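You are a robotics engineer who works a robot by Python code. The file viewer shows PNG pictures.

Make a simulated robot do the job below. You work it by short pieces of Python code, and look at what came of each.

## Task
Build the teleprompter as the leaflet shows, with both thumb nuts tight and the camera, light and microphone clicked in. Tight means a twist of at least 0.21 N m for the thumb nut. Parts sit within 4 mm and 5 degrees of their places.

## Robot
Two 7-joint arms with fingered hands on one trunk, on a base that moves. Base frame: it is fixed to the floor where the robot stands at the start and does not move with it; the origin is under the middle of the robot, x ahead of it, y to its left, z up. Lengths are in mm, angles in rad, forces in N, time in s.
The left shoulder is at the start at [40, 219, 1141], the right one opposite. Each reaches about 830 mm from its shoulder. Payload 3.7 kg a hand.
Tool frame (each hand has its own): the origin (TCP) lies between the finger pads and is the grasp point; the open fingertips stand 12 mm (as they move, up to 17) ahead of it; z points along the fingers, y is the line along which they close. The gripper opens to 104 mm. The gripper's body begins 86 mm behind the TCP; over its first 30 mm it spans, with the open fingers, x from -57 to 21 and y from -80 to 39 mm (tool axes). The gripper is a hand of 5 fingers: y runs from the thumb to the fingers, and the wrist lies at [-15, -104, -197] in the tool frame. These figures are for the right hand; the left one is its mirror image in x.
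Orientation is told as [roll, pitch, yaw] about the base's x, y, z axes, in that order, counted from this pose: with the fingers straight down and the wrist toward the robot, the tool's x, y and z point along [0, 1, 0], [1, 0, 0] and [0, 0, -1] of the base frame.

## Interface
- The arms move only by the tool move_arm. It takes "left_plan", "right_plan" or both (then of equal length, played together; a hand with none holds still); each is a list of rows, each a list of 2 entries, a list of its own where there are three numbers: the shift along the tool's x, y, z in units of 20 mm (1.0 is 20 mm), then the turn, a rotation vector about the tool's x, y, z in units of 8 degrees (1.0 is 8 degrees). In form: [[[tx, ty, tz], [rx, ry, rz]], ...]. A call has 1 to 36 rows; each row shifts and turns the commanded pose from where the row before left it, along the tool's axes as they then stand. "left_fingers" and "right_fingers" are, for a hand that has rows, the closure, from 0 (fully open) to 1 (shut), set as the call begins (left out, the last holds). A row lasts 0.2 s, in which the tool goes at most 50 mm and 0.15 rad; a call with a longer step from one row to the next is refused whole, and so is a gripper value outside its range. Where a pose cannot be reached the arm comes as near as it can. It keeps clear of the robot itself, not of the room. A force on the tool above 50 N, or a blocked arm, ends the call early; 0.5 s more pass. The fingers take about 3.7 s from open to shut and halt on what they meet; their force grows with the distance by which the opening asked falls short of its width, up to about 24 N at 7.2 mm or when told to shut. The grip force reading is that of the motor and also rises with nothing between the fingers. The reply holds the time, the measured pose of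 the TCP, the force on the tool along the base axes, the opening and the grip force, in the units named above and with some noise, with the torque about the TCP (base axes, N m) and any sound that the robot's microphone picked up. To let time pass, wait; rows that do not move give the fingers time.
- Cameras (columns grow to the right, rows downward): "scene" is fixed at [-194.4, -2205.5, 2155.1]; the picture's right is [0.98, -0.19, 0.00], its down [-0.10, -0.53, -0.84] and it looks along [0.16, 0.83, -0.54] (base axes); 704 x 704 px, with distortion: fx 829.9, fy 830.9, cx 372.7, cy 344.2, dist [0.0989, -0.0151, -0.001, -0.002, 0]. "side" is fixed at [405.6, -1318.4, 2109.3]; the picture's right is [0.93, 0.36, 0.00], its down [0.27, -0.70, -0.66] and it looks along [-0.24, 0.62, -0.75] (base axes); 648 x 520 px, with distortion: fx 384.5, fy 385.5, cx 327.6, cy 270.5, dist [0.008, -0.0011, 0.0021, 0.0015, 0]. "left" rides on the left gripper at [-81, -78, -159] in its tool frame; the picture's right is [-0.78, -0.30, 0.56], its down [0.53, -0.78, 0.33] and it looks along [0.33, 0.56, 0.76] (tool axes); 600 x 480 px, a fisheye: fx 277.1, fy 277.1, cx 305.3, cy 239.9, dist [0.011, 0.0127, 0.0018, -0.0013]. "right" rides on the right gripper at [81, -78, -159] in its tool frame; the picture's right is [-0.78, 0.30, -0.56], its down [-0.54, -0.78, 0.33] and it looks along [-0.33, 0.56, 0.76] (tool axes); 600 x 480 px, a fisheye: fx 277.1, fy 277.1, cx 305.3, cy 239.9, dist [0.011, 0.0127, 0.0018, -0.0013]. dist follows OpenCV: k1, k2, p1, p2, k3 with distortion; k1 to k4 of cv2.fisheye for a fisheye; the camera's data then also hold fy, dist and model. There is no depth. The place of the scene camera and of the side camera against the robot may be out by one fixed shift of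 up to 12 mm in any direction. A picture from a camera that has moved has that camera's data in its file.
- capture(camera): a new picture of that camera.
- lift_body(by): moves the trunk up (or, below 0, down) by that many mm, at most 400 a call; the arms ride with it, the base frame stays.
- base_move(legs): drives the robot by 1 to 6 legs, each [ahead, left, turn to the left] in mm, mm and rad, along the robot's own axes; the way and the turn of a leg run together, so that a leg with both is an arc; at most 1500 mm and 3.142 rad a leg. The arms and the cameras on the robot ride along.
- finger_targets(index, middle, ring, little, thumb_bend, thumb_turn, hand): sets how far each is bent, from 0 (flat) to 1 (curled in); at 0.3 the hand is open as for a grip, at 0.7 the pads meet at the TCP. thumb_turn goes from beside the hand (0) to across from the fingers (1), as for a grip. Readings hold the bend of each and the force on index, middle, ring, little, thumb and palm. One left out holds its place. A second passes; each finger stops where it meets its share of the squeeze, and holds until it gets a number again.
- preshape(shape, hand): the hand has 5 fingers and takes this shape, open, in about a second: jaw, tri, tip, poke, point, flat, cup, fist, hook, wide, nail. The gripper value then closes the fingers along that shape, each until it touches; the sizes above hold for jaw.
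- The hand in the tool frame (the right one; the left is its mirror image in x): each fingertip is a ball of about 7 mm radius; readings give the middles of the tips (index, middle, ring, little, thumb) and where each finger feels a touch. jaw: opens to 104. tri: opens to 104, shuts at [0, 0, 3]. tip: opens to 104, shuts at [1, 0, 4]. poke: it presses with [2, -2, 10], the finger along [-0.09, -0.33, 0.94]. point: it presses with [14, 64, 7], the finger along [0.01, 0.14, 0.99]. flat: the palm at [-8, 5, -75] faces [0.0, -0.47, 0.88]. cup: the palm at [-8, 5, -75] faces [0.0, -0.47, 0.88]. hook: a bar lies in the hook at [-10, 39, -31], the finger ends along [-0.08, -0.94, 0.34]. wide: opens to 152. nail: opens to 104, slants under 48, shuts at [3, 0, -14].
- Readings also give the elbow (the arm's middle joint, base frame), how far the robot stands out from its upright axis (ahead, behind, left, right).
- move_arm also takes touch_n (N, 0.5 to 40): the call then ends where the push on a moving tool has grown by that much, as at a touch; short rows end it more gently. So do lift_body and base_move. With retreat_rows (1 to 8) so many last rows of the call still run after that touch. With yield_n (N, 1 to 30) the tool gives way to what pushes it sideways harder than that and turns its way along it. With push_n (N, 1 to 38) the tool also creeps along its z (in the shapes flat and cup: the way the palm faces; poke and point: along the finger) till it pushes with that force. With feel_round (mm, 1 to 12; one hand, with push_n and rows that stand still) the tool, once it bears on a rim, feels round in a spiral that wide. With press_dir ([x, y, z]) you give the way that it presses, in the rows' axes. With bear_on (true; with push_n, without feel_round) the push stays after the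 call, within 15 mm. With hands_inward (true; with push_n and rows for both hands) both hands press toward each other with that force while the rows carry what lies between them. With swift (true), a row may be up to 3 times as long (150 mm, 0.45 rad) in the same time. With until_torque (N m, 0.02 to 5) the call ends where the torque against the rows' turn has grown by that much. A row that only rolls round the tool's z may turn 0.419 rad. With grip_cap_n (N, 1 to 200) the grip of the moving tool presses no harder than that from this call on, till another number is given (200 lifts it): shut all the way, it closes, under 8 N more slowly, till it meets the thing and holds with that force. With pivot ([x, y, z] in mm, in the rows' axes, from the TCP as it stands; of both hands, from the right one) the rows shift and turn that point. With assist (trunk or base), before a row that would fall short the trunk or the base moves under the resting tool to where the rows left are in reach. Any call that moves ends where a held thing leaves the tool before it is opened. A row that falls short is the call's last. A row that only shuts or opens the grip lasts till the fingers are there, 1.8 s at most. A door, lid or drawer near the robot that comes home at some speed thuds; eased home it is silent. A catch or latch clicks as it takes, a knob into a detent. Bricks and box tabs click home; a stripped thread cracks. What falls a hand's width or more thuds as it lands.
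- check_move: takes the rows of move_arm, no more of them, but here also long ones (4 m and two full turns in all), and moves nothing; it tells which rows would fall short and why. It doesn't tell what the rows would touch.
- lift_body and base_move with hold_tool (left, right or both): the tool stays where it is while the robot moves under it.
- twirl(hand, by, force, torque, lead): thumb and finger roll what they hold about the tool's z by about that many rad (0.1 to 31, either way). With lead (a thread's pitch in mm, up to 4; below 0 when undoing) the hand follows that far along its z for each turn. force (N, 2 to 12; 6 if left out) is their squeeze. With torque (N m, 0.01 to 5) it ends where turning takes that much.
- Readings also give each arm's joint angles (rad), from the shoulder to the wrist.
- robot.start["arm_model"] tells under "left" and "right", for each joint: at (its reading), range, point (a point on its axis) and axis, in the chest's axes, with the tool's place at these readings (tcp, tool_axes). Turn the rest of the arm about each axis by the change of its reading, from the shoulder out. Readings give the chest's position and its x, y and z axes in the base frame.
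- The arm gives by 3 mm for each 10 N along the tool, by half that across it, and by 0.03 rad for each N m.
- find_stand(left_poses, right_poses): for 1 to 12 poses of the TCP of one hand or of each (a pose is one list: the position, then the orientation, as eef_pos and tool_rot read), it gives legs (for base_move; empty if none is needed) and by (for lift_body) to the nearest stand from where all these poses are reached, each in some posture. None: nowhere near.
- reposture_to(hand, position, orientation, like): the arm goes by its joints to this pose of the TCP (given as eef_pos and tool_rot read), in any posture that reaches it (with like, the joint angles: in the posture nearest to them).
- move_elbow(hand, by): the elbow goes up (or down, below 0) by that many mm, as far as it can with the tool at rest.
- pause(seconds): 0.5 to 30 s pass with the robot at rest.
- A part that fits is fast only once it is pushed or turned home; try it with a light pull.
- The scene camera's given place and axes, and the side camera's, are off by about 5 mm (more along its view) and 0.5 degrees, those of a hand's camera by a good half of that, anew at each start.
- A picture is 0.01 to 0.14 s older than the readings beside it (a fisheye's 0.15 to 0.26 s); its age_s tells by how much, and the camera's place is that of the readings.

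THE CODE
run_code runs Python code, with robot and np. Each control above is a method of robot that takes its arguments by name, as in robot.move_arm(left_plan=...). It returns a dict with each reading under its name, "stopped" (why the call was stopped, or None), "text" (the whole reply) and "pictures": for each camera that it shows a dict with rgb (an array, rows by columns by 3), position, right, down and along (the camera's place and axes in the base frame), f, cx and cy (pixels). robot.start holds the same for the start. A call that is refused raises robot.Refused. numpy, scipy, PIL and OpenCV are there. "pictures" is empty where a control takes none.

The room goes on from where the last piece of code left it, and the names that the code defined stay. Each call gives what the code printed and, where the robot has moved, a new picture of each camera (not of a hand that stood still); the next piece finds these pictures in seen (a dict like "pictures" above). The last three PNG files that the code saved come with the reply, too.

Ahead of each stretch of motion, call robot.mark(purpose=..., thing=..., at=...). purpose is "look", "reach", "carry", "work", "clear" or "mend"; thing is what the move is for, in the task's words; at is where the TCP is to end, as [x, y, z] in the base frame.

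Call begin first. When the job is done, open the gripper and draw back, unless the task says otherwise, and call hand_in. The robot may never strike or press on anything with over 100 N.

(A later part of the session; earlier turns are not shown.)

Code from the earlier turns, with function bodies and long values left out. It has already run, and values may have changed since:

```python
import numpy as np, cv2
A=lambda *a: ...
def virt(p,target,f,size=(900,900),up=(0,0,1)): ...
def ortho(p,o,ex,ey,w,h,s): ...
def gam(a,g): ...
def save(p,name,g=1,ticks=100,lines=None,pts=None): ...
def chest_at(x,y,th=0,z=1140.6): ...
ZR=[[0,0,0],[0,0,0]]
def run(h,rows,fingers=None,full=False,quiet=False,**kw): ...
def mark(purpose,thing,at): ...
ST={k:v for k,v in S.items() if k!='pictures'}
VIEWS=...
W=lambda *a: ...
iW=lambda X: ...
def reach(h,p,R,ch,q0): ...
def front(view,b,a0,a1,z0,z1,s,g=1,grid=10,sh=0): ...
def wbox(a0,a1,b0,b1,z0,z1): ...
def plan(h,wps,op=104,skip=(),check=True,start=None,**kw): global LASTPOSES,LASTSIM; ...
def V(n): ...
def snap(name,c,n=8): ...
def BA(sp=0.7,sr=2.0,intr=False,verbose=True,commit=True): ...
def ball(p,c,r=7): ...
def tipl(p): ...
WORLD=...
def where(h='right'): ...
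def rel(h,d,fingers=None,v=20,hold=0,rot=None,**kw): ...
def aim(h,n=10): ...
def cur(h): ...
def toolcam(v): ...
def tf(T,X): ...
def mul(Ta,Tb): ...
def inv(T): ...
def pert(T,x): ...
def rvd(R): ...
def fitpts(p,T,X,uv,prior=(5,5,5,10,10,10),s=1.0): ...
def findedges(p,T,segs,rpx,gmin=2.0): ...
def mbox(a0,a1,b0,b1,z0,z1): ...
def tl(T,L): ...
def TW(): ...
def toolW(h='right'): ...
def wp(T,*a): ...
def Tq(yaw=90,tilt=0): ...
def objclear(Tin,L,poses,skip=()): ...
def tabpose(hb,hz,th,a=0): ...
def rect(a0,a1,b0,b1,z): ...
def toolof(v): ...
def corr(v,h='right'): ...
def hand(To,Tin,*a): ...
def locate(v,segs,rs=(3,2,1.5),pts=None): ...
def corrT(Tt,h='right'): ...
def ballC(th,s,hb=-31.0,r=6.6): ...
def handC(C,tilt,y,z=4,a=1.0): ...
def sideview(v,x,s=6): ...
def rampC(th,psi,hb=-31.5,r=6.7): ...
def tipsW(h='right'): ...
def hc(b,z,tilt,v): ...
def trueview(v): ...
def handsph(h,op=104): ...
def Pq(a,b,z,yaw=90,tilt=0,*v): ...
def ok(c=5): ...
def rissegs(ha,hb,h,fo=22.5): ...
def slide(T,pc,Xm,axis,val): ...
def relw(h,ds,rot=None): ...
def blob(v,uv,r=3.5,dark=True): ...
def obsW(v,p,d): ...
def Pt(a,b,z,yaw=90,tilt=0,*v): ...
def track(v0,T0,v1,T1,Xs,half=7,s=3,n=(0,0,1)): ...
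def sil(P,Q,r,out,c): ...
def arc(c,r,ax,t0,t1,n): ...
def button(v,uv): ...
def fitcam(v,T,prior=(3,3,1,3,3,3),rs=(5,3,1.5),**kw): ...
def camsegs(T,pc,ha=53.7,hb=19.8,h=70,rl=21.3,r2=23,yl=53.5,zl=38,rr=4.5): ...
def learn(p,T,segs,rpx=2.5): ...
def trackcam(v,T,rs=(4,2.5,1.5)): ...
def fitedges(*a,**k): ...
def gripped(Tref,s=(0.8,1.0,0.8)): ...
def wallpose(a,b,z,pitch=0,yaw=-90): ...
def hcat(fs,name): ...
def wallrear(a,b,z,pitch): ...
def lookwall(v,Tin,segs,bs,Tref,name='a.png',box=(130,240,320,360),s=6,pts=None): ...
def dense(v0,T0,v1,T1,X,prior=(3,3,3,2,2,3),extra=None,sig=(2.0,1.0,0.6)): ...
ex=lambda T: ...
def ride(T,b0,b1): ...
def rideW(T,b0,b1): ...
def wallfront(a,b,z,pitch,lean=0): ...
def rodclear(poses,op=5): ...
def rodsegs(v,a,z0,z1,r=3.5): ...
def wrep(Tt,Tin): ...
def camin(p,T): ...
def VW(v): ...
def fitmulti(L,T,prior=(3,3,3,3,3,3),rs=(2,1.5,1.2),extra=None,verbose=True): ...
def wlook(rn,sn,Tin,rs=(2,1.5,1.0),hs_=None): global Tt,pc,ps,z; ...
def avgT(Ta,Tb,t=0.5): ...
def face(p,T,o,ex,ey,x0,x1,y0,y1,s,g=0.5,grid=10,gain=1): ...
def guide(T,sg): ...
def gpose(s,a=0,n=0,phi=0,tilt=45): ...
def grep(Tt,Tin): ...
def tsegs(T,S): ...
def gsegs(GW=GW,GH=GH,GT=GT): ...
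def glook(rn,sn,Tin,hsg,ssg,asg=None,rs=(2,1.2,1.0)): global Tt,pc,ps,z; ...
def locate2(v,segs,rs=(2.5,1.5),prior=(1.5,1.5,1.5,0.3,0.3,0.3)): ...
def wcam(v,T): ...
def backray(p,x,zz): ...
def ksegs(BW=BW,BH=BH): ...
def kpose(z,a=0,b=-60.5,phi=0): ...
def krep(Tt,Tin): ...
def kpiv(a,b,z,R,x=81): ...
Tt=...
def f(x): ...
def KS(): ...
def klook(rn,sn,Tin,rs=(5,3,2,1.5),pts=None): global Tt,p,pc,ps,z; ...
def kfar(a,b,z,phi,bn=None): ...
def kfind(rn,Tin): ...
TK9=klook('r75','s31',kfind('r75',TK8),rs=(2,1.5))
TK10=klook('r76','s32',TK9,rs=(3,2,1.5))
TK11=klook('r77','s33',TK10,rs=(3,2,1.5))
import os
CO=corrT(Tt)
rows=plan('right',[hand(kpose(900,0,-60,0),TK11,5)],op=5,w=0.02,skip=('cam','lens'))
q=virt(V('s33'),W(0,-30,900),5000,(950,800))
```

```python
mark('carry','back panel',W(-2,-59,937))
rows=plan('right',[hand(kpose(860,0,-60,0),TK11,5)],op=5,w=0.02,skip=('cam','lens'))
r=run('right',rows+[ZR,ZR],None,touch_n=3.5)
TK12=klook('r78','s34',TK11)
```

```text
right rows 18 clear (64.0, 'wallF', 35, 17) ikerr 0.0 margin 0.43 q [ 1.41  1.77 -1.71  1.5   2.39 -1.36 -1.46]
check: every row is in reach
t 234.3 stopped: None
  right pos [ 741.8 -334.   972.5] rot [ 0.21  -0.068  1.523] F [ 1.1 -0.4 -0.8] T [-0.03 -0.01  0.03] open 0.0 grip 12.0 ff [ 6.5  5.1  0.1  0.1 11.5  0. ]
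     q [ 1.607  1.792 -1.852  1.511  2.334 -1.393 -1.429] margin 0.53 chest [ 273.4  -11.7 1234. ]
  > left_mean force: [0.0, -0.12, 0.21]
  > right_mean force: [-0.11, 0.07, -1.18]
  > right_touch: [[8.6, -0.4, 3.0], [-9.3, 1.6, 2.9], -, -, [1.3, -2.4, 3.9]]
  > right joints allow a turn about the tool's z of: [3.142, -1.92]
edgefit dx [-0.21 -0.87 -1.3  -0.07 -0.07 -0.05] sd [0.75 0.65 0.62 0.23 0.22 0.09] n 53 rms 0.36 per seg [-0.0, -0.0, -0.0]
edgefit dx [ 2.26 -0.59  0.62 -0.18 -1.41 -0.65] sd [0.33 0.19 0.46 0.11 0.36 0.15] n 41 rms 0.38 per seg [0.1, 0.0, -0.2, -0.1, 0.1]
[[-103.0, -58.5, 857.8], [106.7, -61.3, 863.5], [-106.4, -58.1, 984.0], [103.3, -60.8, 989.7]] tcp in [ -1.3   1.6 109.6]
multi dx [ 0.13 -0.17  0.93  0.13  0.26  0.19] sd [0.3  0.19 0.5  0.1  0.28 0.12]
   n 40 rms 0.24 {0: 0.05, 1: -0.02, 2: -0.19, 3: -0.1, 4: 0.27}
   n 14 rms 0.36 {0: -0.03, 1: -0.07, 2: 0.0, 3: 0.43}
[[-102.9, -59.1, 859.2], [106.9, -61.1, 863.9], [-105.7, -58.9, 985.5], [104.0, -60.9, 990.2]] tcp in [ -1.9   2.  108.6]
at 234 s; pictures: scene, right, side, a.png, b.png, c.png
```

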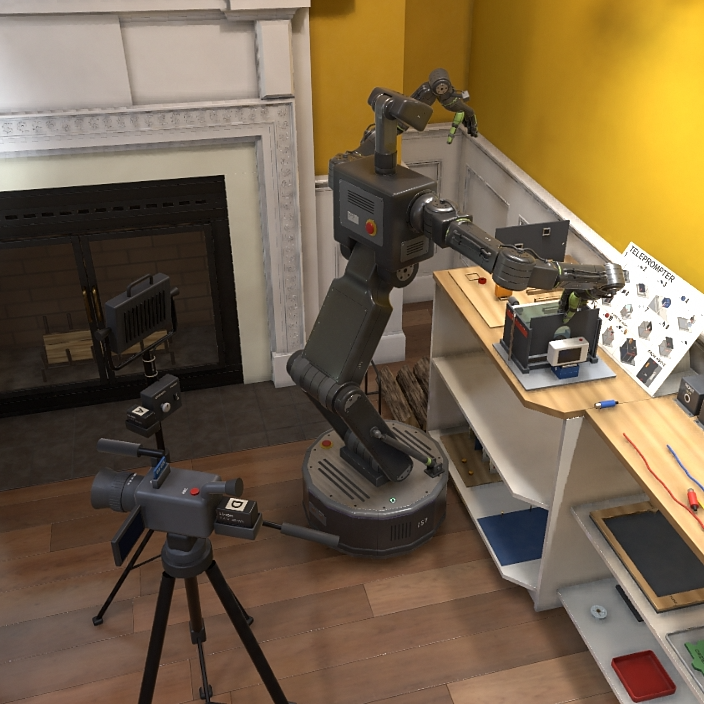

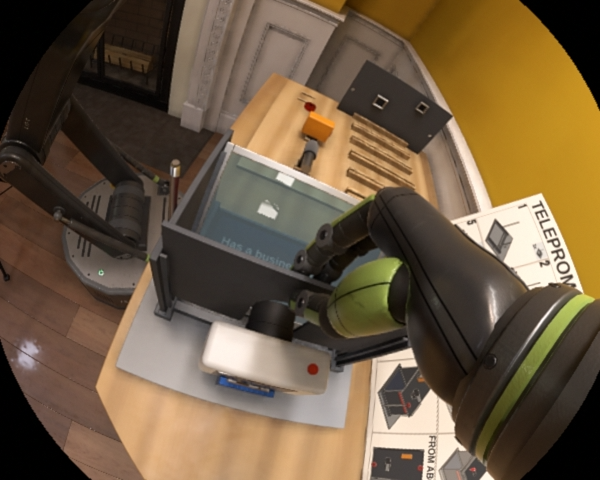

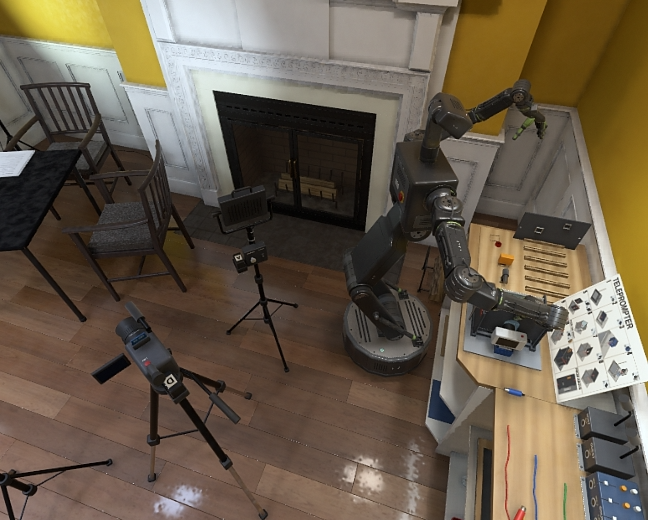

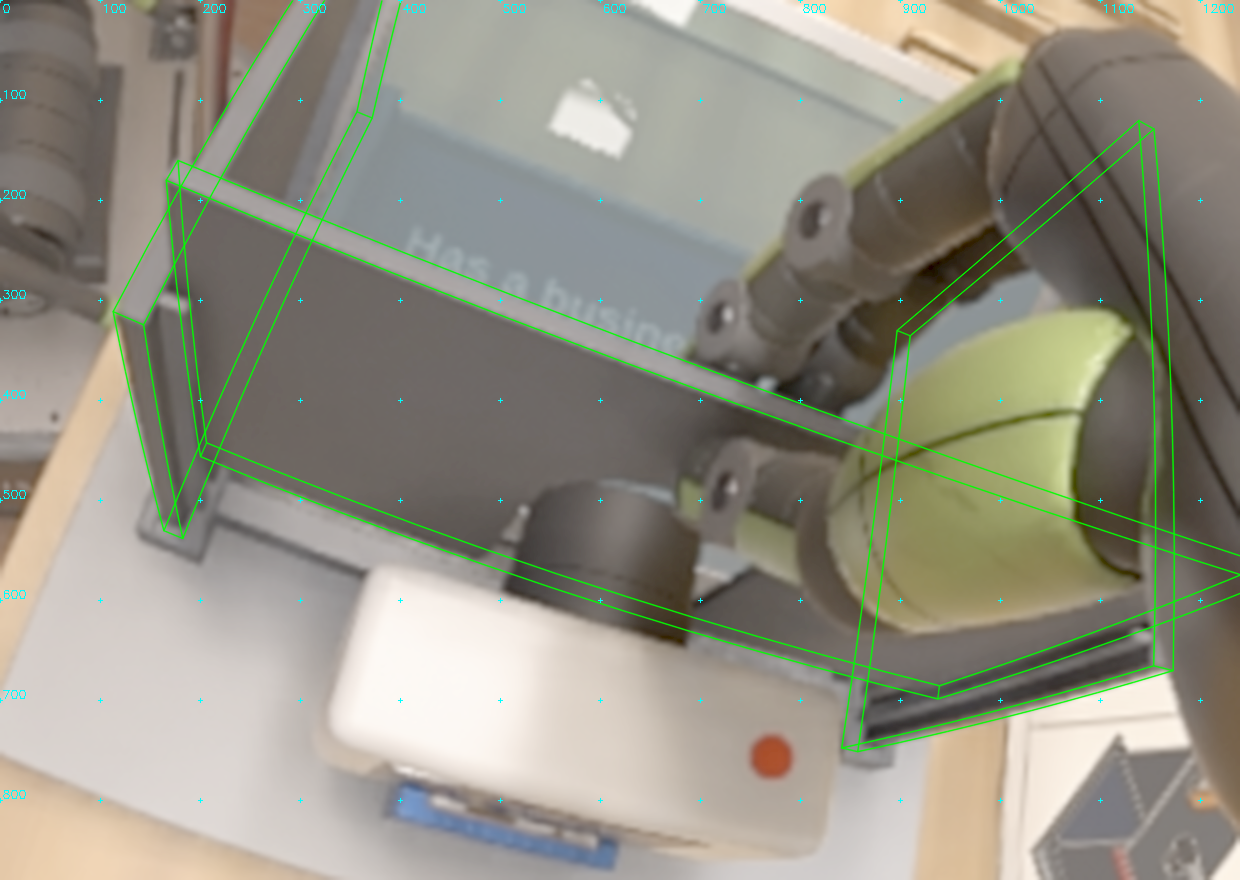

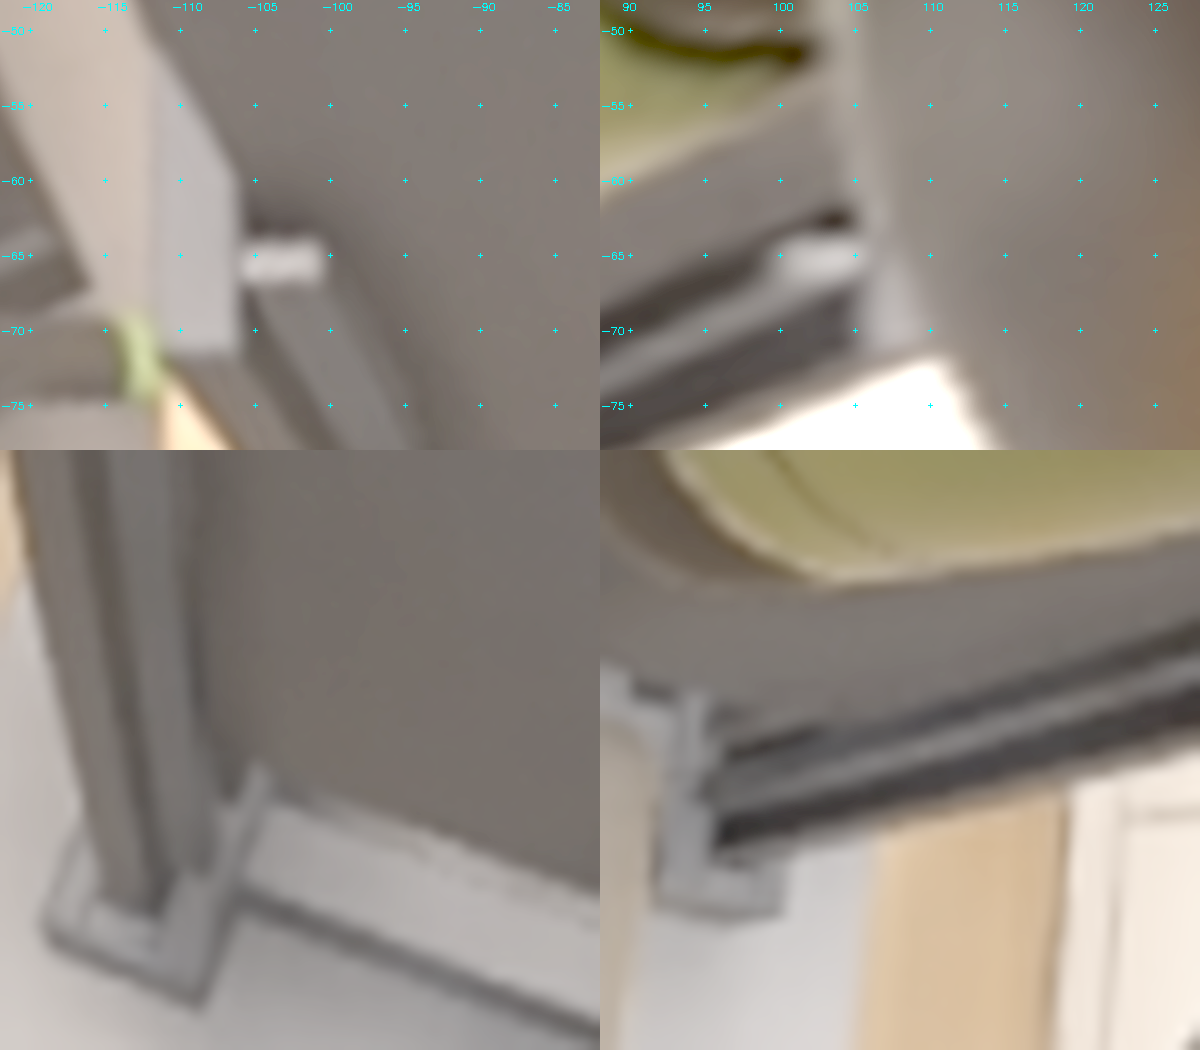

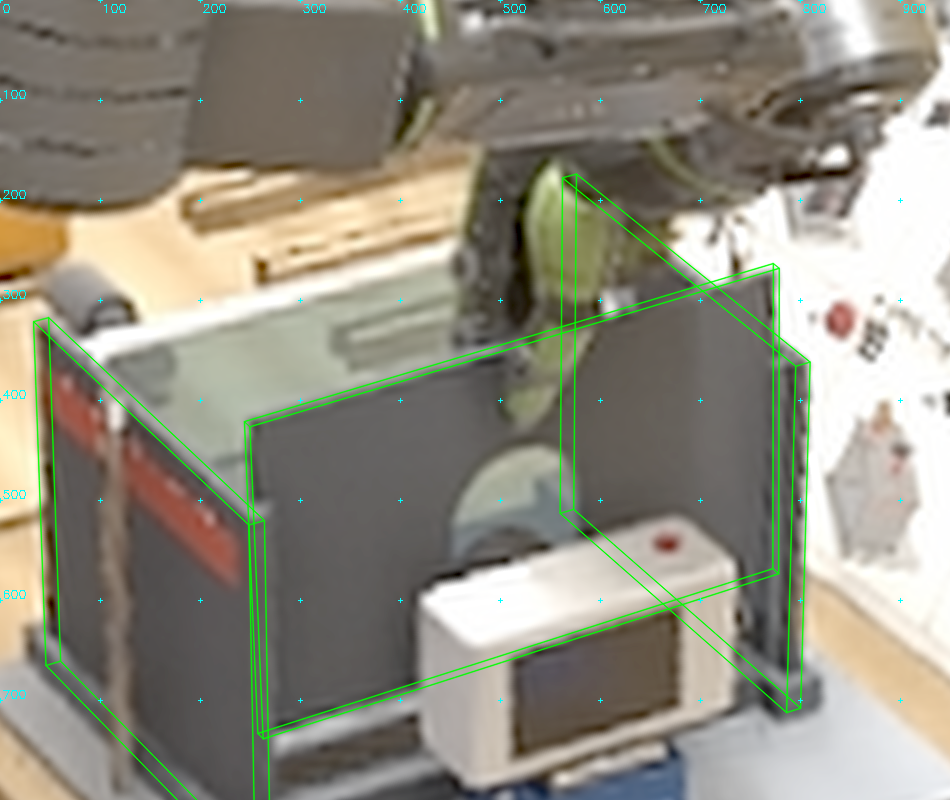

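```python
rows=plan('right',[hand(kpose(819,0,-60,0),TK11,4)],op=5,w=0.02,skip=('cam','lens'))
r=run('right',rows,None,touch_n=4)
snap('r79','right'); snap('s35','scene')
TK13=klook('r79','s35',TK12)
```

```text
right rows 13 clear (42.6, 'wallF', 35, 12) ikerr 0.0 margin 0.42 q [ 1.35  1.72 -1.8   1.45  2.45 -1.27 -1.57]
check: every row is in reach
t 237.2 stopped: stopped in row 12 (right hand): the force on the tool changed by as much as was asked; the commanded pose now lies on the row's line, as far along as the tool got
  right pos [ 742.5 -333.4  938.9] rot [ 0.211 -0.068  1.523] F [ 0.7 -0.2  1.1] T [ 0.   -0.01  0.01] open 0.0 grip 11.9 ff [ 6.7  5.3  0.1  0.  12.1  0. ]
     q [ 1.567  1.754 -1.937  1.473  2.382 -1.309 -1.52 ] margin 0.48 chest [ 273.4  -11.6 1234. ]
  > right_touch: [[9.0, 0.3, 2.4], [-10.3, 2.6, 2.8], -, -, [0.3, -3.0, 2.9]]
  > right joints allow a turn about the tool's z of: [3.84, -1.92]
  > stopped in row 12 (right hand): the force on the tool changed by as much as was asked; the commanded pose now lies on the row's line, as far along as the tool got
edgefit dx [-0.19 -0.61 -1.75 -0.19 -0.07 -0.08] sd [0.68 0.58 0.59 0.25 0.23 0.08] n 58 rms 0.37 per seg [0.1, -0.0, -0.0]
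edgefit dx [-0.61  0.19 -0.98 -0.15  0.05 -0.16] sd [0.33 0.19 0.47 0.12 0.36 0.15] n 37 rms 0.25 per seg [0.1, 0.0, -0.2, -0.0, 0.5]
[[-103.2, -58.7, 825.3], [106.6, -61.2, 829.6], [-105.8, -58.0, 951.6], [104.0, -60.6, 955.9]] tcp in [ -1.4   1.5 109.6]
multi dx [ 0.08 -0.3   0.9   0.14  0.59  0.21] sd [0.3  0.19 0.51 0.12 0.28 0.12]
   n 35 rms 0.15 {0: 0.12, 1: -0.0, 2: 0.0, 3: -0.01, 4: 0.34}
   n 14 rms 0.38 {0: 0.06, 1: -0.61, 2: 0.26, 3: 0.07}
[[-103.2, -59.3, 827.3], [106.6, -61.1, 829.4], [-104.4, -59.0, 953.6], [105.4, -60.8, 955.7]] tcp in [ -2.6   2.1 108.7]
at 237 s; pictures: scene, right, side, a.png, b.png, c.png
```

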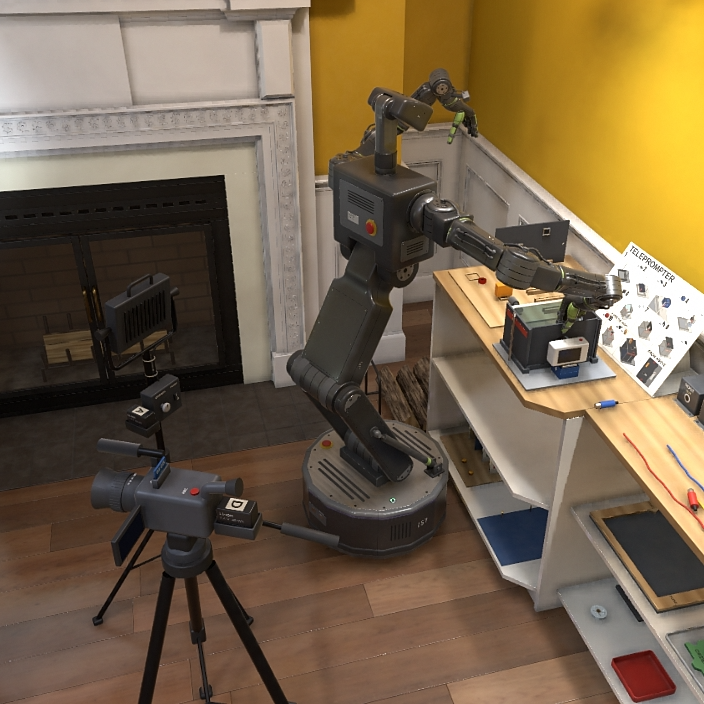

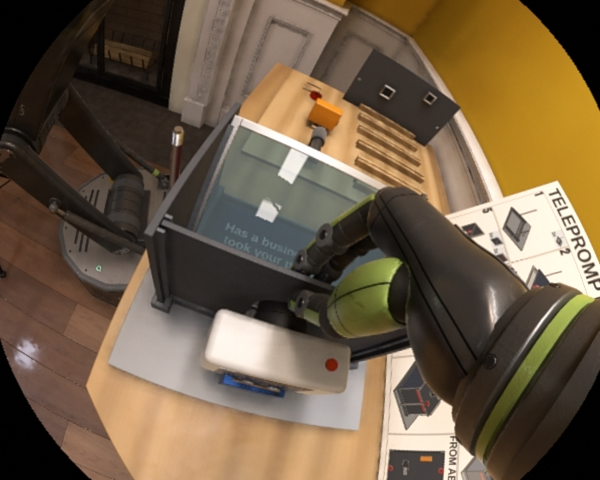

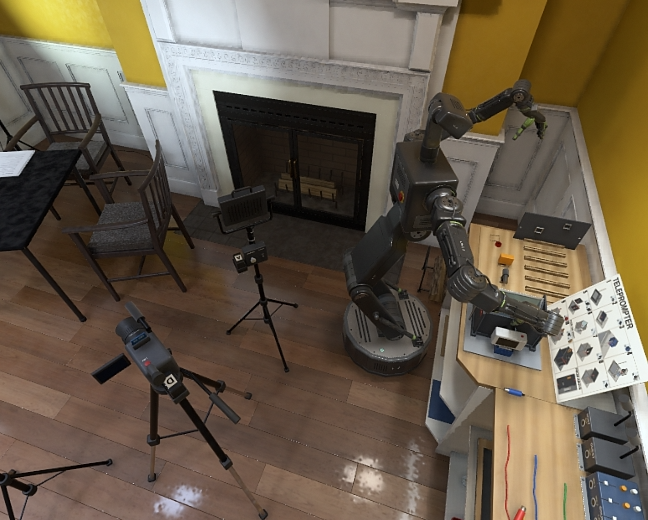

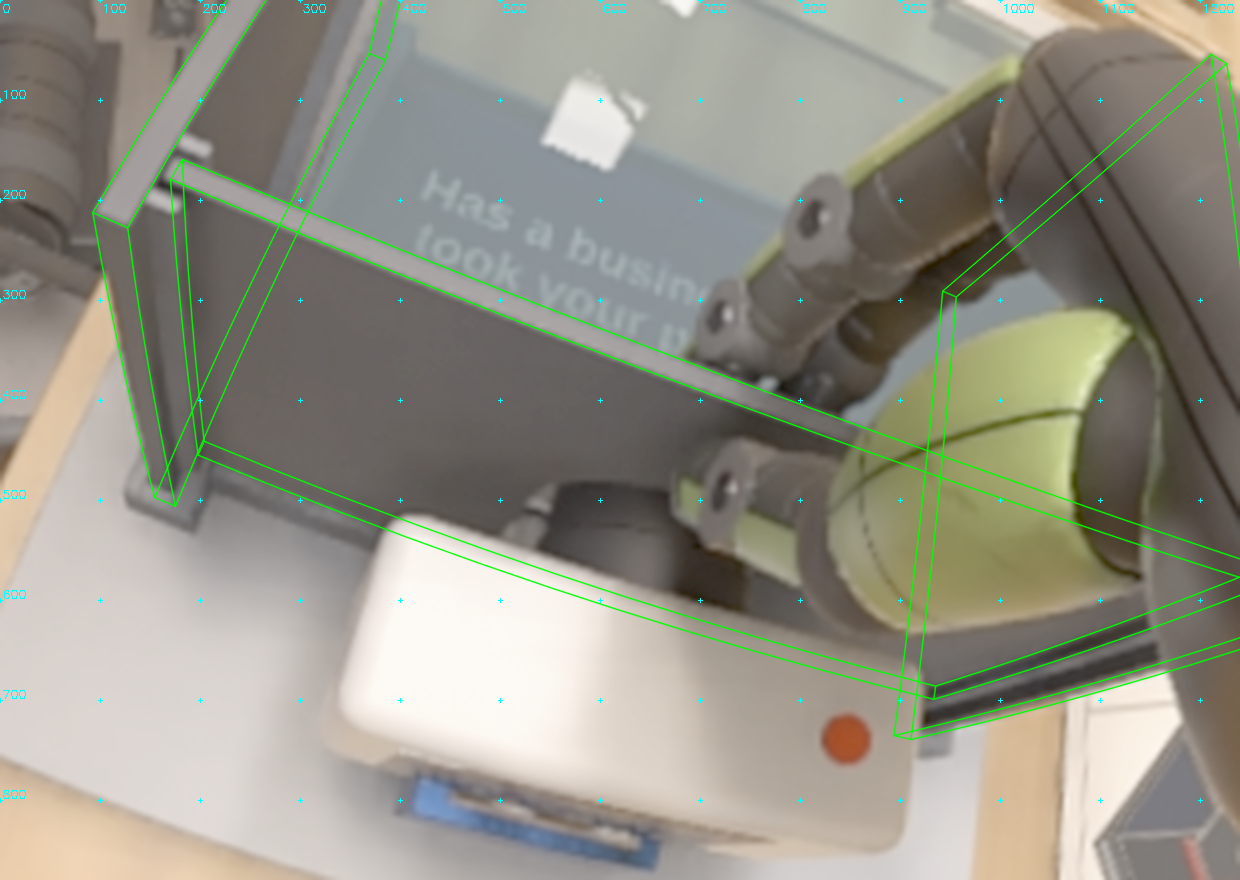

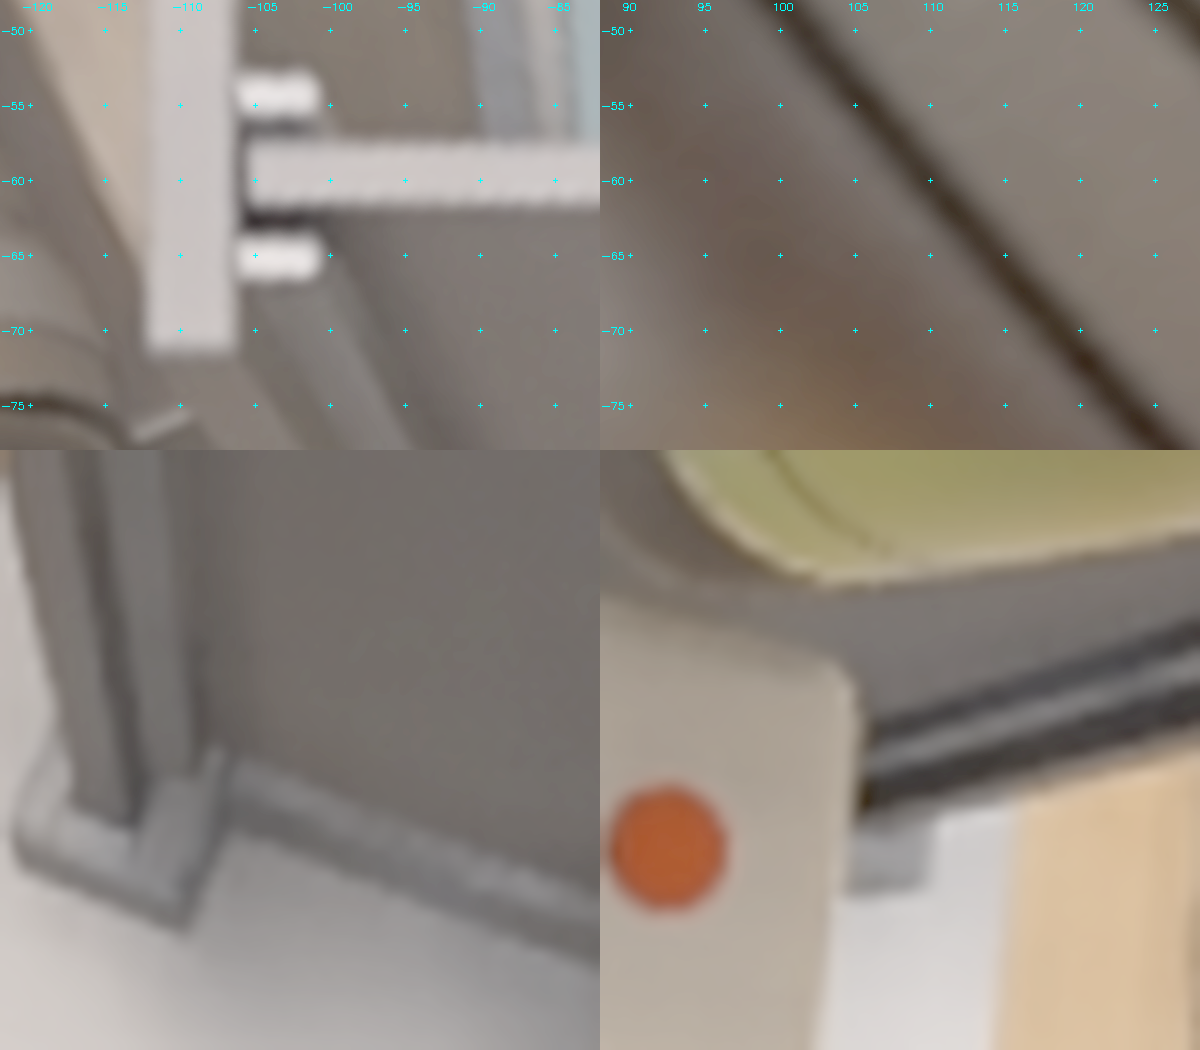

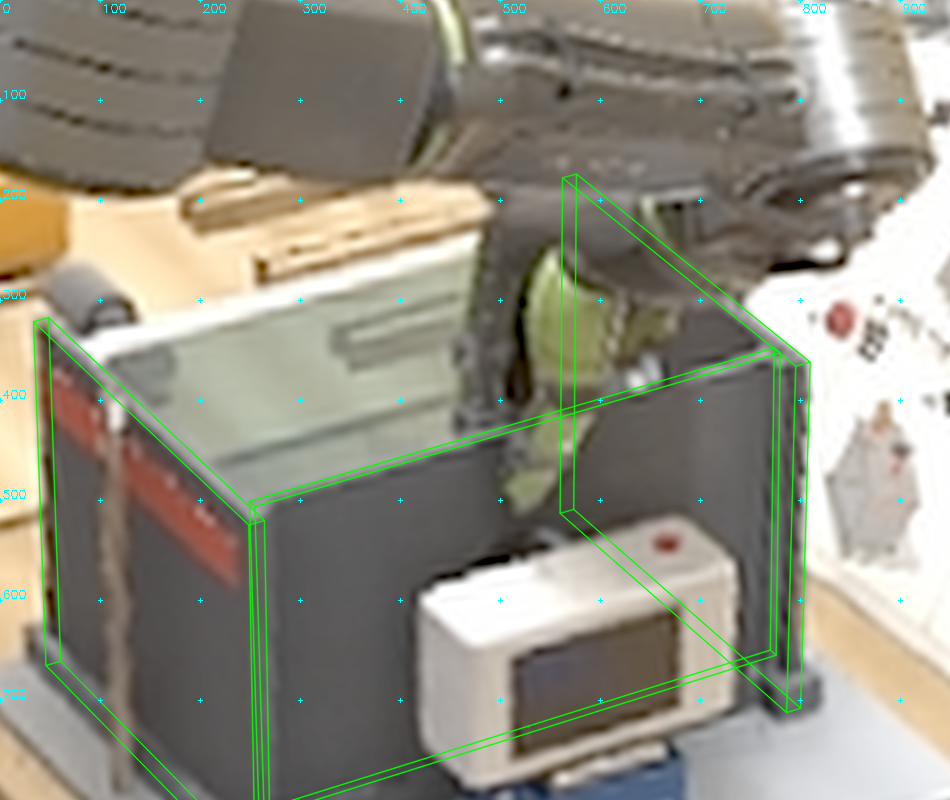

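```python
mark('clear','back panel',W(0,-55,1000))
r=run('right',[ZR,ZR],1.0,grip_cap_n=3,quiet=True)
r=run('right',[ZR,ZR,ZR,ZR],0.8,grip_cap_n=200)
print(where())
print(r['text'])
```

```text
t 240.0 stopped: None
  right pos [ 742.4 -333.2  938.9] rot [ 0.21  -0.068  1.523] F [-0.1 -0.6 -1.1] T [0.02 0.01 0.01] open 20.2 grip 0.0 ff [0.  0.  0.  0.  0.1 0. ]
     q [ 1.567  1.754 -1.937  1.475  2.384 -1.309 -1.52 ] margin 0.48 chest [ 273.9  -12.  1234.4]
  > left_mean force: [-0.05, 0.17, -0.15]
  > right_mean force: [-0.16, 0.06, 0.2]
  > right joints allow a turn about the tool's z of: [3.84, -1.92]
(array([ -1.3, -58.6, 939. ]), array([12.16, -3.92, 83.88]))
t: 240.0
left_eef_pos: [655.3, 435.9, 1241.6]
left_tool_rot: [0.001, 0.002, 0.478]
left_contact_force: [0.3, 0.0, 0.0]
left_mean force: [-0.05, 0.17, -0.15]
left_ft_torque: [-0.02, 0.0, -0.02]
left_opening: 103.8
left_grip_force: 0.0
left_shape: jaw
left_bend: [0.3, 0.3, 0.3, 0.3, 0.3, 0.97]
left_finger forces: [0.1, 0.1, 0.0, 0.0, 0.1, 0.1]
left_fingertips: [[-6.4, 58.0, 3.3], [11.4, 59.0, 3.8], [27.7, 60.0, 0.0], [43.0, 57.4, -19.3], [0.3, -59.0, 1.7]]
left_joint angles: [1.492, 0.609, -0.716, 1.613, 0.974, -1.918, 0.641]
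left_elbow: [363.5, 479.1, 1228.2]
right_eef_pos: [742.4, -333.2, 938.9]
right_tool_rot: [0.21, -0.068, 1.523]
right_contact_force: [-0.1, -0.6, -1.1]
right_mean force: [-0.16, 0.06, 0.2]
right_ft_torque: [0.02, 0.01, 0.01]
right_opening: 20.2
right_grip_force: 0.0
right_shape: tri
right_bend: [0.62, 0.62, 0.95, 0.97, 0.63, 1.0]
right_finger forces: [0.0, 0.0, 0.0, 0.0, 0.1, 0.0]
right_fingertips: [[7.5, 17.6, 4.0], [-9.4, 16.6, 4.1], [-24.8, -7.1, -55.3], [-36.7, -8.2, -62.8], [0.1, -18.1, 3.0]]
right_joint angles: [1.567, 1.754, -1.937, 1.475, 2.384, -1.309, -1.52]
right_elbow: [518.1, -487.2, 1230.2]
right joints allow a turn about the tool's z of: [3.84, -1.92]
trunk travel left (down, up): [-472.0, 0.0]
robot x, y, heading: [270.5, -10.5, 0.483]
stands out: [624.0, 287.0, 468.0, 695.0]
chest position: [273.9, -12.0, 1234.4]
chest axes: [[0.8868, 0.4622, -0.0017], [-0.4622, 0.8868, 0.0014], [0.0022, -0.0004, 1.0]]
at 240 s; pictures: scene, right, side
```

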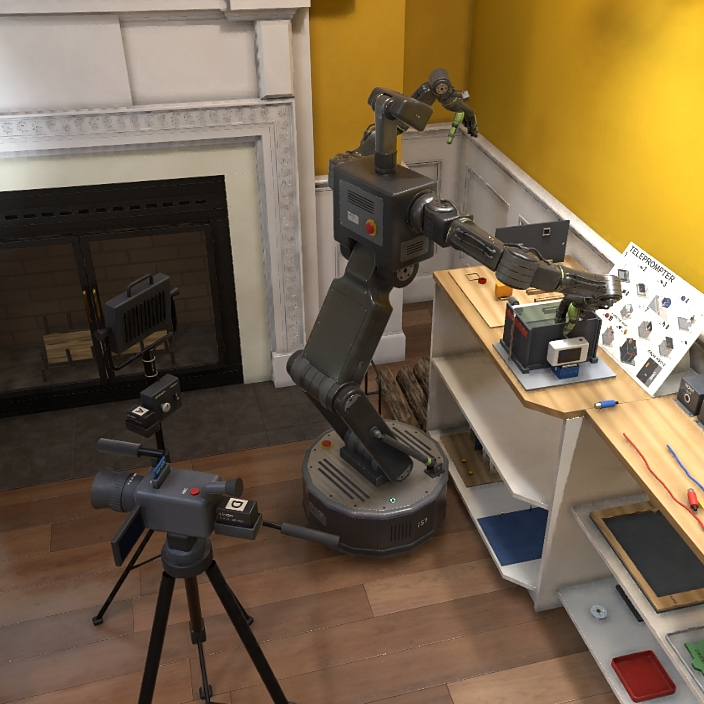

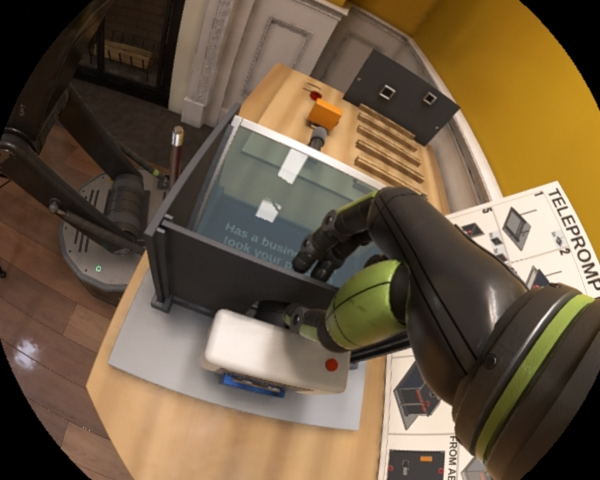

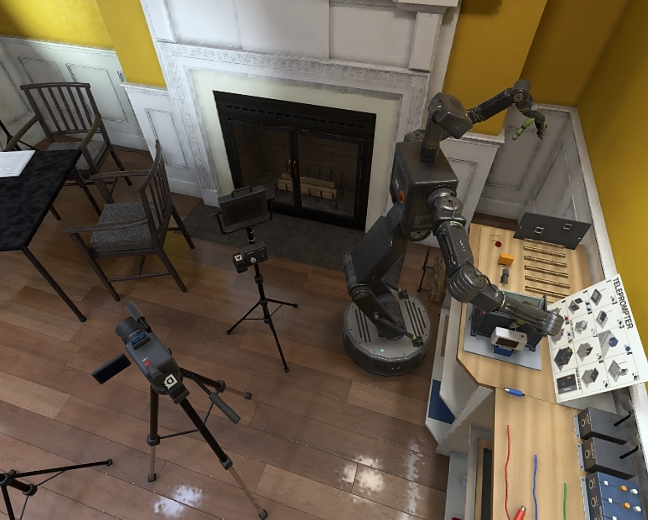

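```python
snap('l11','left'); snap('r80','right'); snap('s36','scene'); snap('d15','side')
ims=[]
for v in ['l5','l8','l11']:
    print(v, iW(V(v)['position']).round(0))
    q=virt(V(v),W(183,557,890),1400,(600,600)); ims.append(gam(q['rgb'],0.6))
save(np.hstack(ims),'a.png',ticks=0)
ims=[]
for v in ['r56','r60','r66','r68']:
    print(v, iW(V(v)['position']).round(0))
    ims.append(front(v,555,30,335,795,985,2.5,g=0.55))
save(np.vstack([np.hstack(ims[:2]),np.hstack(ims[2:])]),'b.png',ticks=0)
for v in VIEWS:
    if v[0]=='l': print(v, iW(V(v)['position']).round(0))
```

```text
l5 [ -56.  339. 1296.]
l8 [ -79.  614. 1296.]
l11 [ -79.  611. 1397.]
r56 [  88.  409. 1177.]
r60 [ -80.  197. 1213.]
r66 [  97.  224. 1077.]
r68 [ -95. -138. 1233.]
l0 [-244.  431. 1296.]
l1 [ -22.  286. 1296.]
l2 [ -67.  588. 1295.]
l3 [ -53.  341. 1295.]
l4 [ -56.  339. 1296.]
l5 [ -56.  339. 1296.]
l6 [ -55.  341. 1296.]
l7 [ -55.  341. 1296.]
l8 [ -79.  614. 1296.]
l9 [ -81.  612. 1296.]
l10 [ -80.  612. 1296.]
l11 [ -79.  611. 1397.]
at 240 s; pictures: a.png, b.png
```

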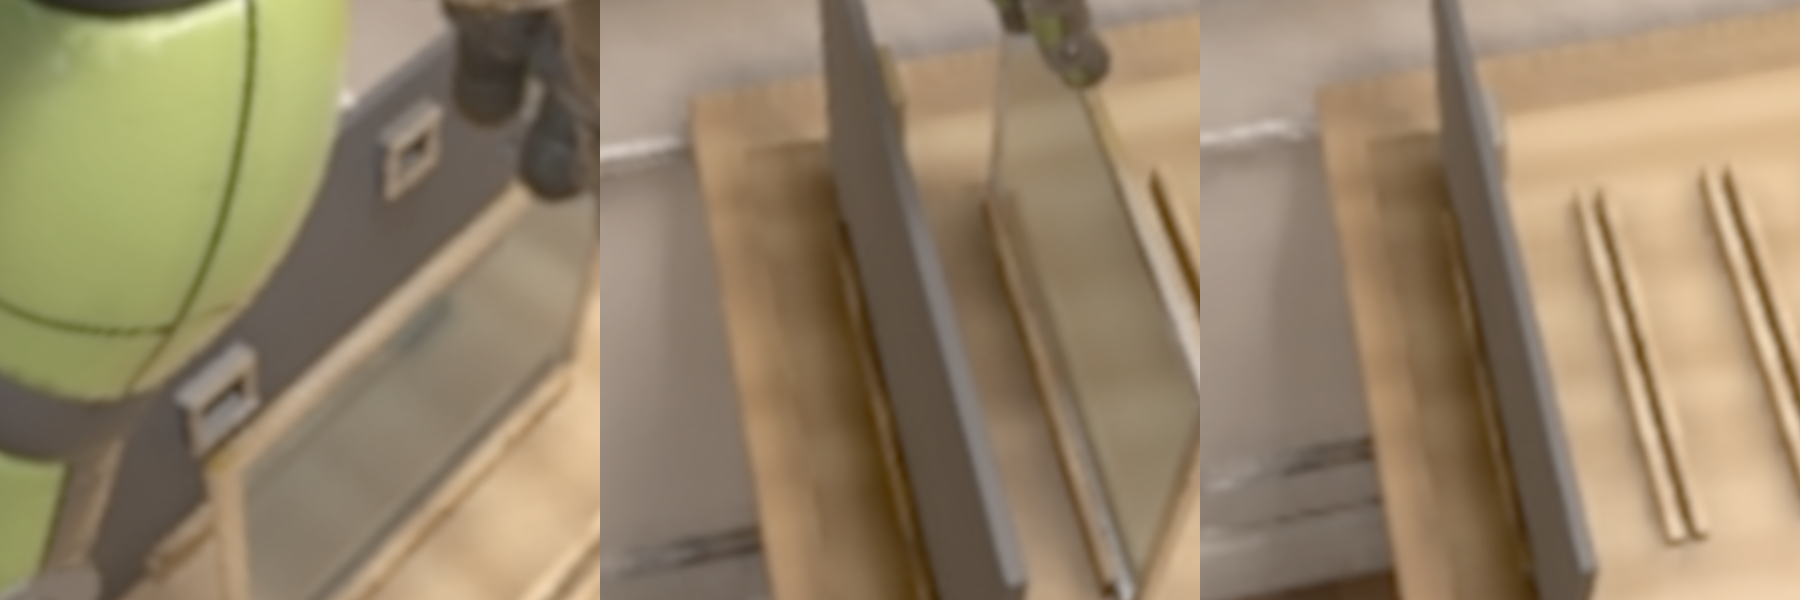

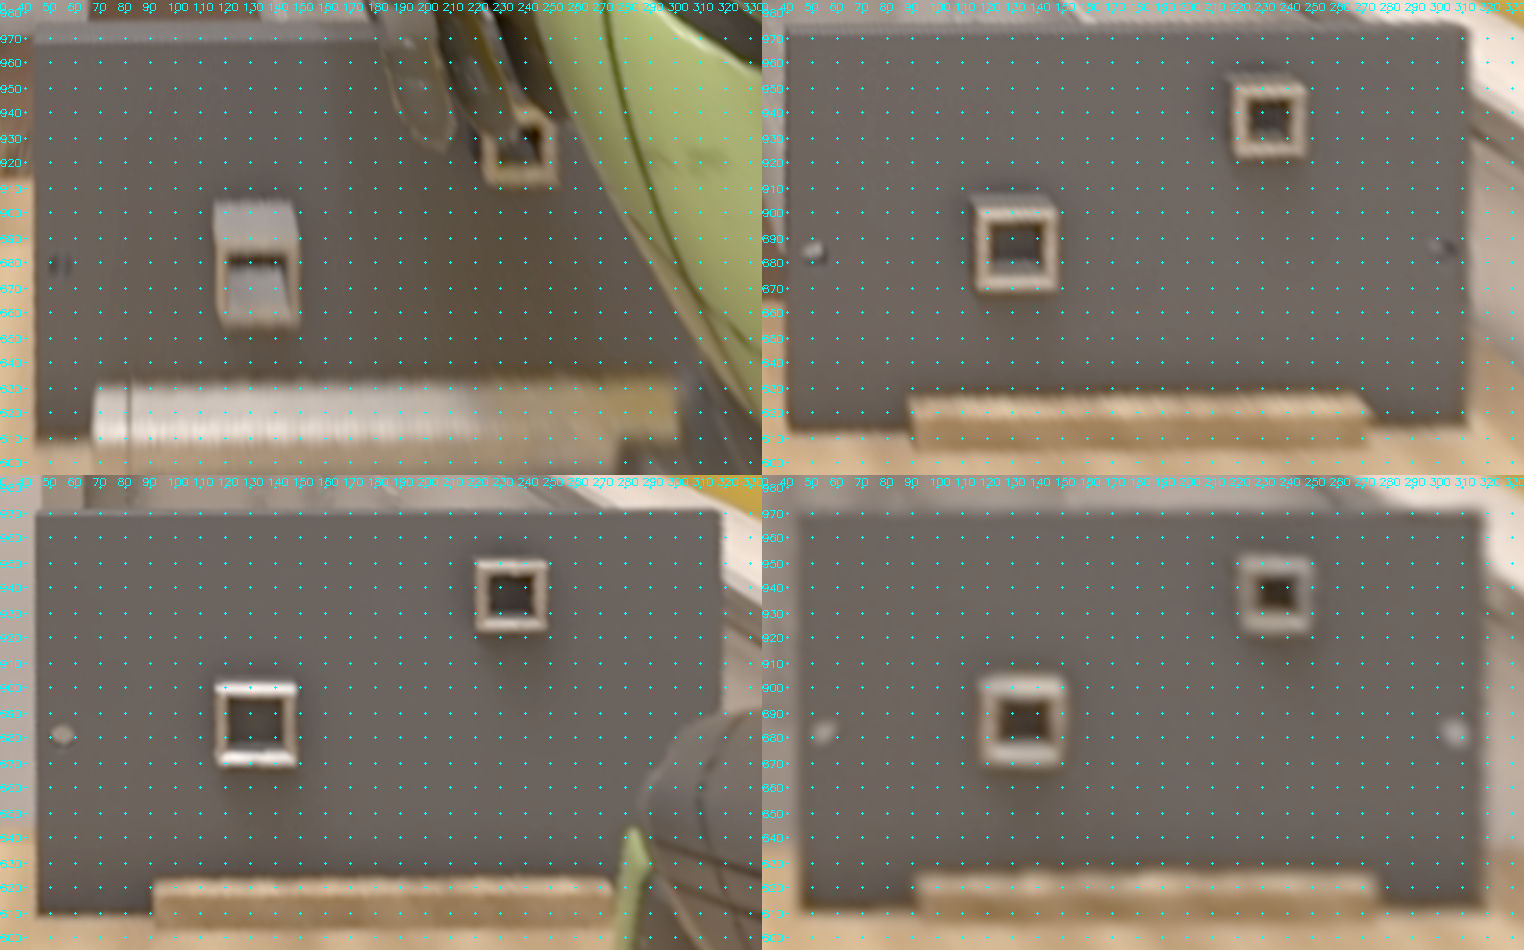

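```python
WORLD['back']=wbox(-105,105,-62,-58,827,954)
ims=[]
for v in ['s36','d15','r80']:
    p=V(v); im=gam(ortho(p,A(1300,1300,0),A(0,-1,0),A(-1,0,0),1700,1800,0.4),0.5).copy()
    for x in range(-400,1301,100):
        cv2.putText(im,str(x),(0,int((1300-x)*0.4)+4),0,0.35,(0,255,255),1)
        for y in range(-400,1301,100): cv2.drawMarker(im,(int((1300-y)*0.4),int((1300-x)*0.4)),(0,255,255),0,3,1)
    for y in range(-400,1301,100): cv2.putText(im,str(y),(int((1300-y)*0.4)-10,10),0,0.3,(0,255,255),1)
    ims.append(im)
save(np.hstack(ims),'a.png',ticks=0)
save(V('l11'),'b.png',0.6)
```

```text
at 240 s; pictures: b.png
```

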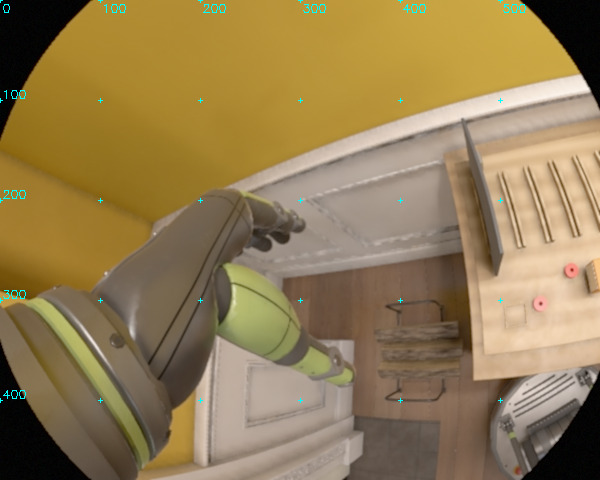

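View /workdir/runs/start0/a.png

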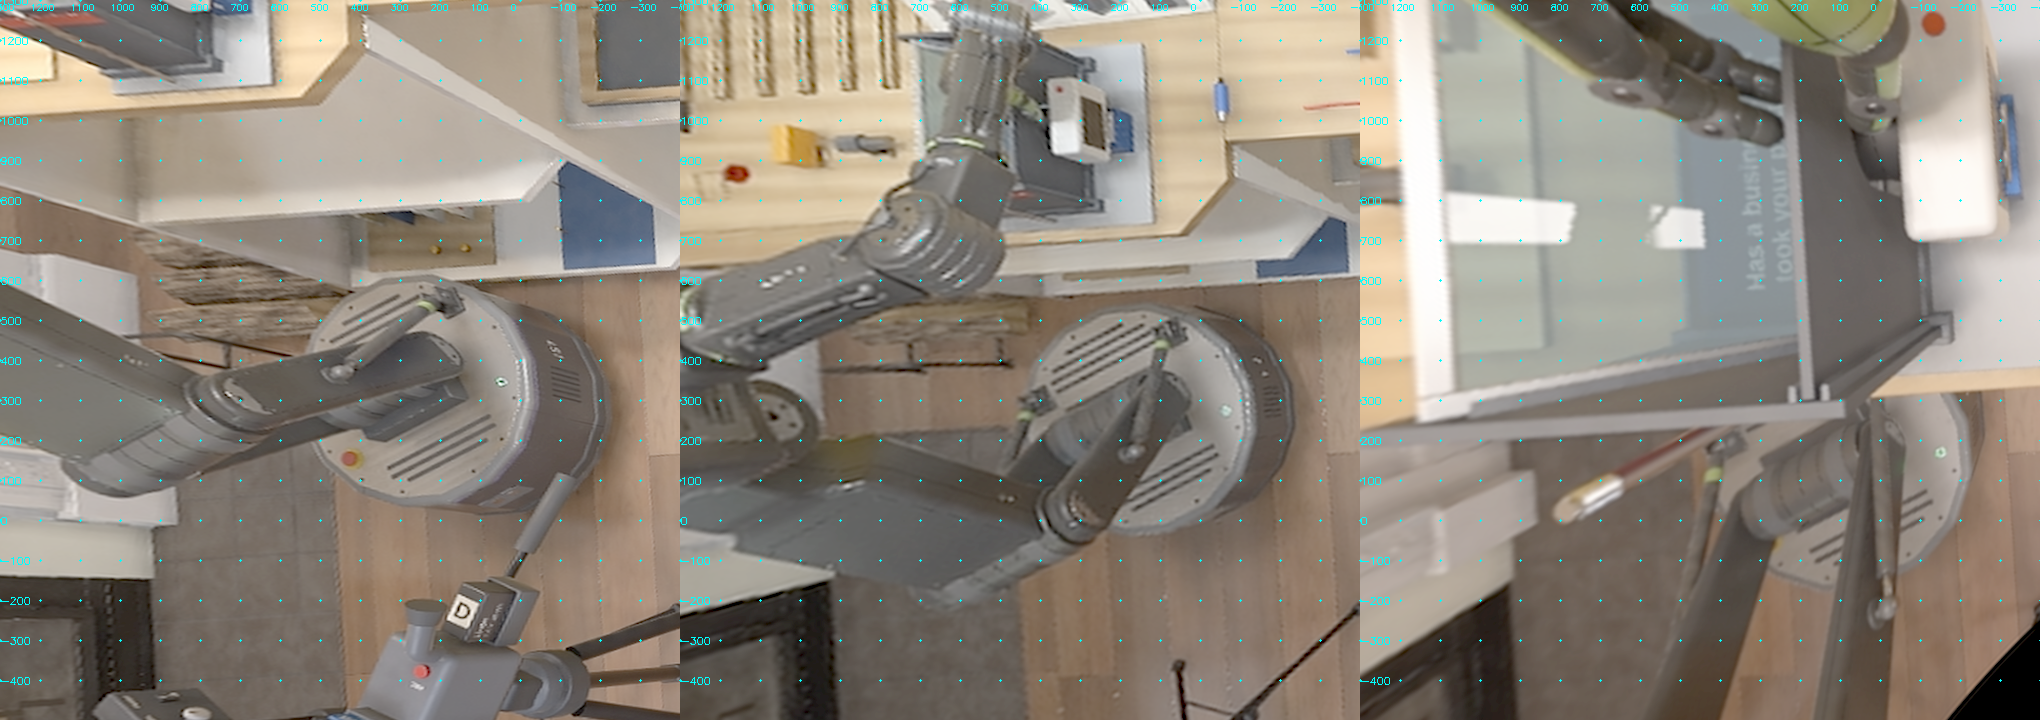

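```python
qn=A(ST['right_joint angles'])
tasks={'lidpick':(180,558,950,90,0),'lidup':(180,558,1010,90,0),'p90':(0,72,965,90,90),'p100':(0,72,985,90,100),'p108':(0,72,985,90,108),'out':(0,110,965,90,95),
'nutA':(-26,477,818,60,0),'nutB':(26,400,818,60,0),'rodN':(-127,0,975,70,0),'rodF':(127,0,975,50,0),'mic':(4,263,845,0,0),'micp':(-45,5,1010,0,0),'li':(4,366,850,90,0),'lip':(52,55,1010,90,0)}
print(list(tasks))
for z in (1234,):
  for st in [(271,-10,27.6),(275,40,35),(275,100,30),(272,130,25),(270,150,20),(270,170,15),(270,180,10),(270,170,25),(240,170,20),(220,170,25)]:
    ch=chest_at(st[0],st[1],np.radians(st[2]),z); out=[]
    for k,t in tasks.items():
        P=Pq(*t); m,q=reach('right',P[0],P[1],ch,qn)
        if m<0: m,q=reach('right',P[0],P[1],ch,q)
        out.append(round(float(m),2))
    print(z,st,out)
```

```text
['lidpick', 'lidup', 'p90', 'p100', 'p108', 'out', 'nutA', 'nutB', 'rodN', 'rodF', 'mic', 'micp', 'li', 'lip']
1234 (271, -10, 27.6) [-1.0, -1.0, 0.11, 0.06, 0.03, 0.1, 0.82, 0.79, 0.2, 0.89, 0.37, -1.0, 0.76, 0.71]
1234 (275, 40, 35) [0.82, 0.87, 0.03, 0.03, 0.03, 0.05, 0.57, 0.58, 0.03, 0.65, 0.2, -1.0, 0.57, 0.65]
1234 (275, 100, 30) [0.89, 0.91, 0.03, 0.03, 0.03, 0.03, 0.51, 0.56, 0.07, 0.67, 0.2, 0.08, 0.58, 0.62]
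1234 (272, 130, 25) [0.81, 0.84, 0.04, 0.03, 0.03, 0.04, 0.52, 0.61, 0.21, 0.6, 0.25, 0.2, 0.63, 0.57]
1234 (270, 150, 20) [0.7, 0.73, 0.06, 0.03, 0.03, 0.06, 0.56, 0.66, 0.36, 0.61, 0.3, 0.34, 0.7, 0.53]
1234 (270, 170, 15) [0.58, 0.61, 0.08, 0.03, 0.03, 0.07, 0.6, 0.72, 0.51, 0.66, 0.35, 0.45, 0.77, 0.47]
1234 (270, 180, 10) [0.31, 0.43, 0.11, 0.05, 0.03, 0.09, 0.65, 0.78, 0.65, 0.73, 0.41, 0.5, 0.84, 0.42]
1234 (270, 170, 25) [0.94, 0.9, 0.04, 0.03, 0.03, 0.03, 0.47, 0.59, 0.24, 0.52, 0.26, 0.2, 0.63, 0.49]
1234 (240, 170, 20) [0.47, 0.56, 0.09, 0.03, 0.03, 0.06, 0.63, 0.76, 0.46, 0.62, 0.39, 0.42, 0.82, 0.44]
1234 (220, 170, 25) [0.47, 0.56, 0.1, 0.03, 0.03, 0.05, 0.63, 0.77, 0.38, 0.56, 0.41, 0.35, 0.83, 0.42]
at 240 s; pictures: none, as the robot has not moved
```

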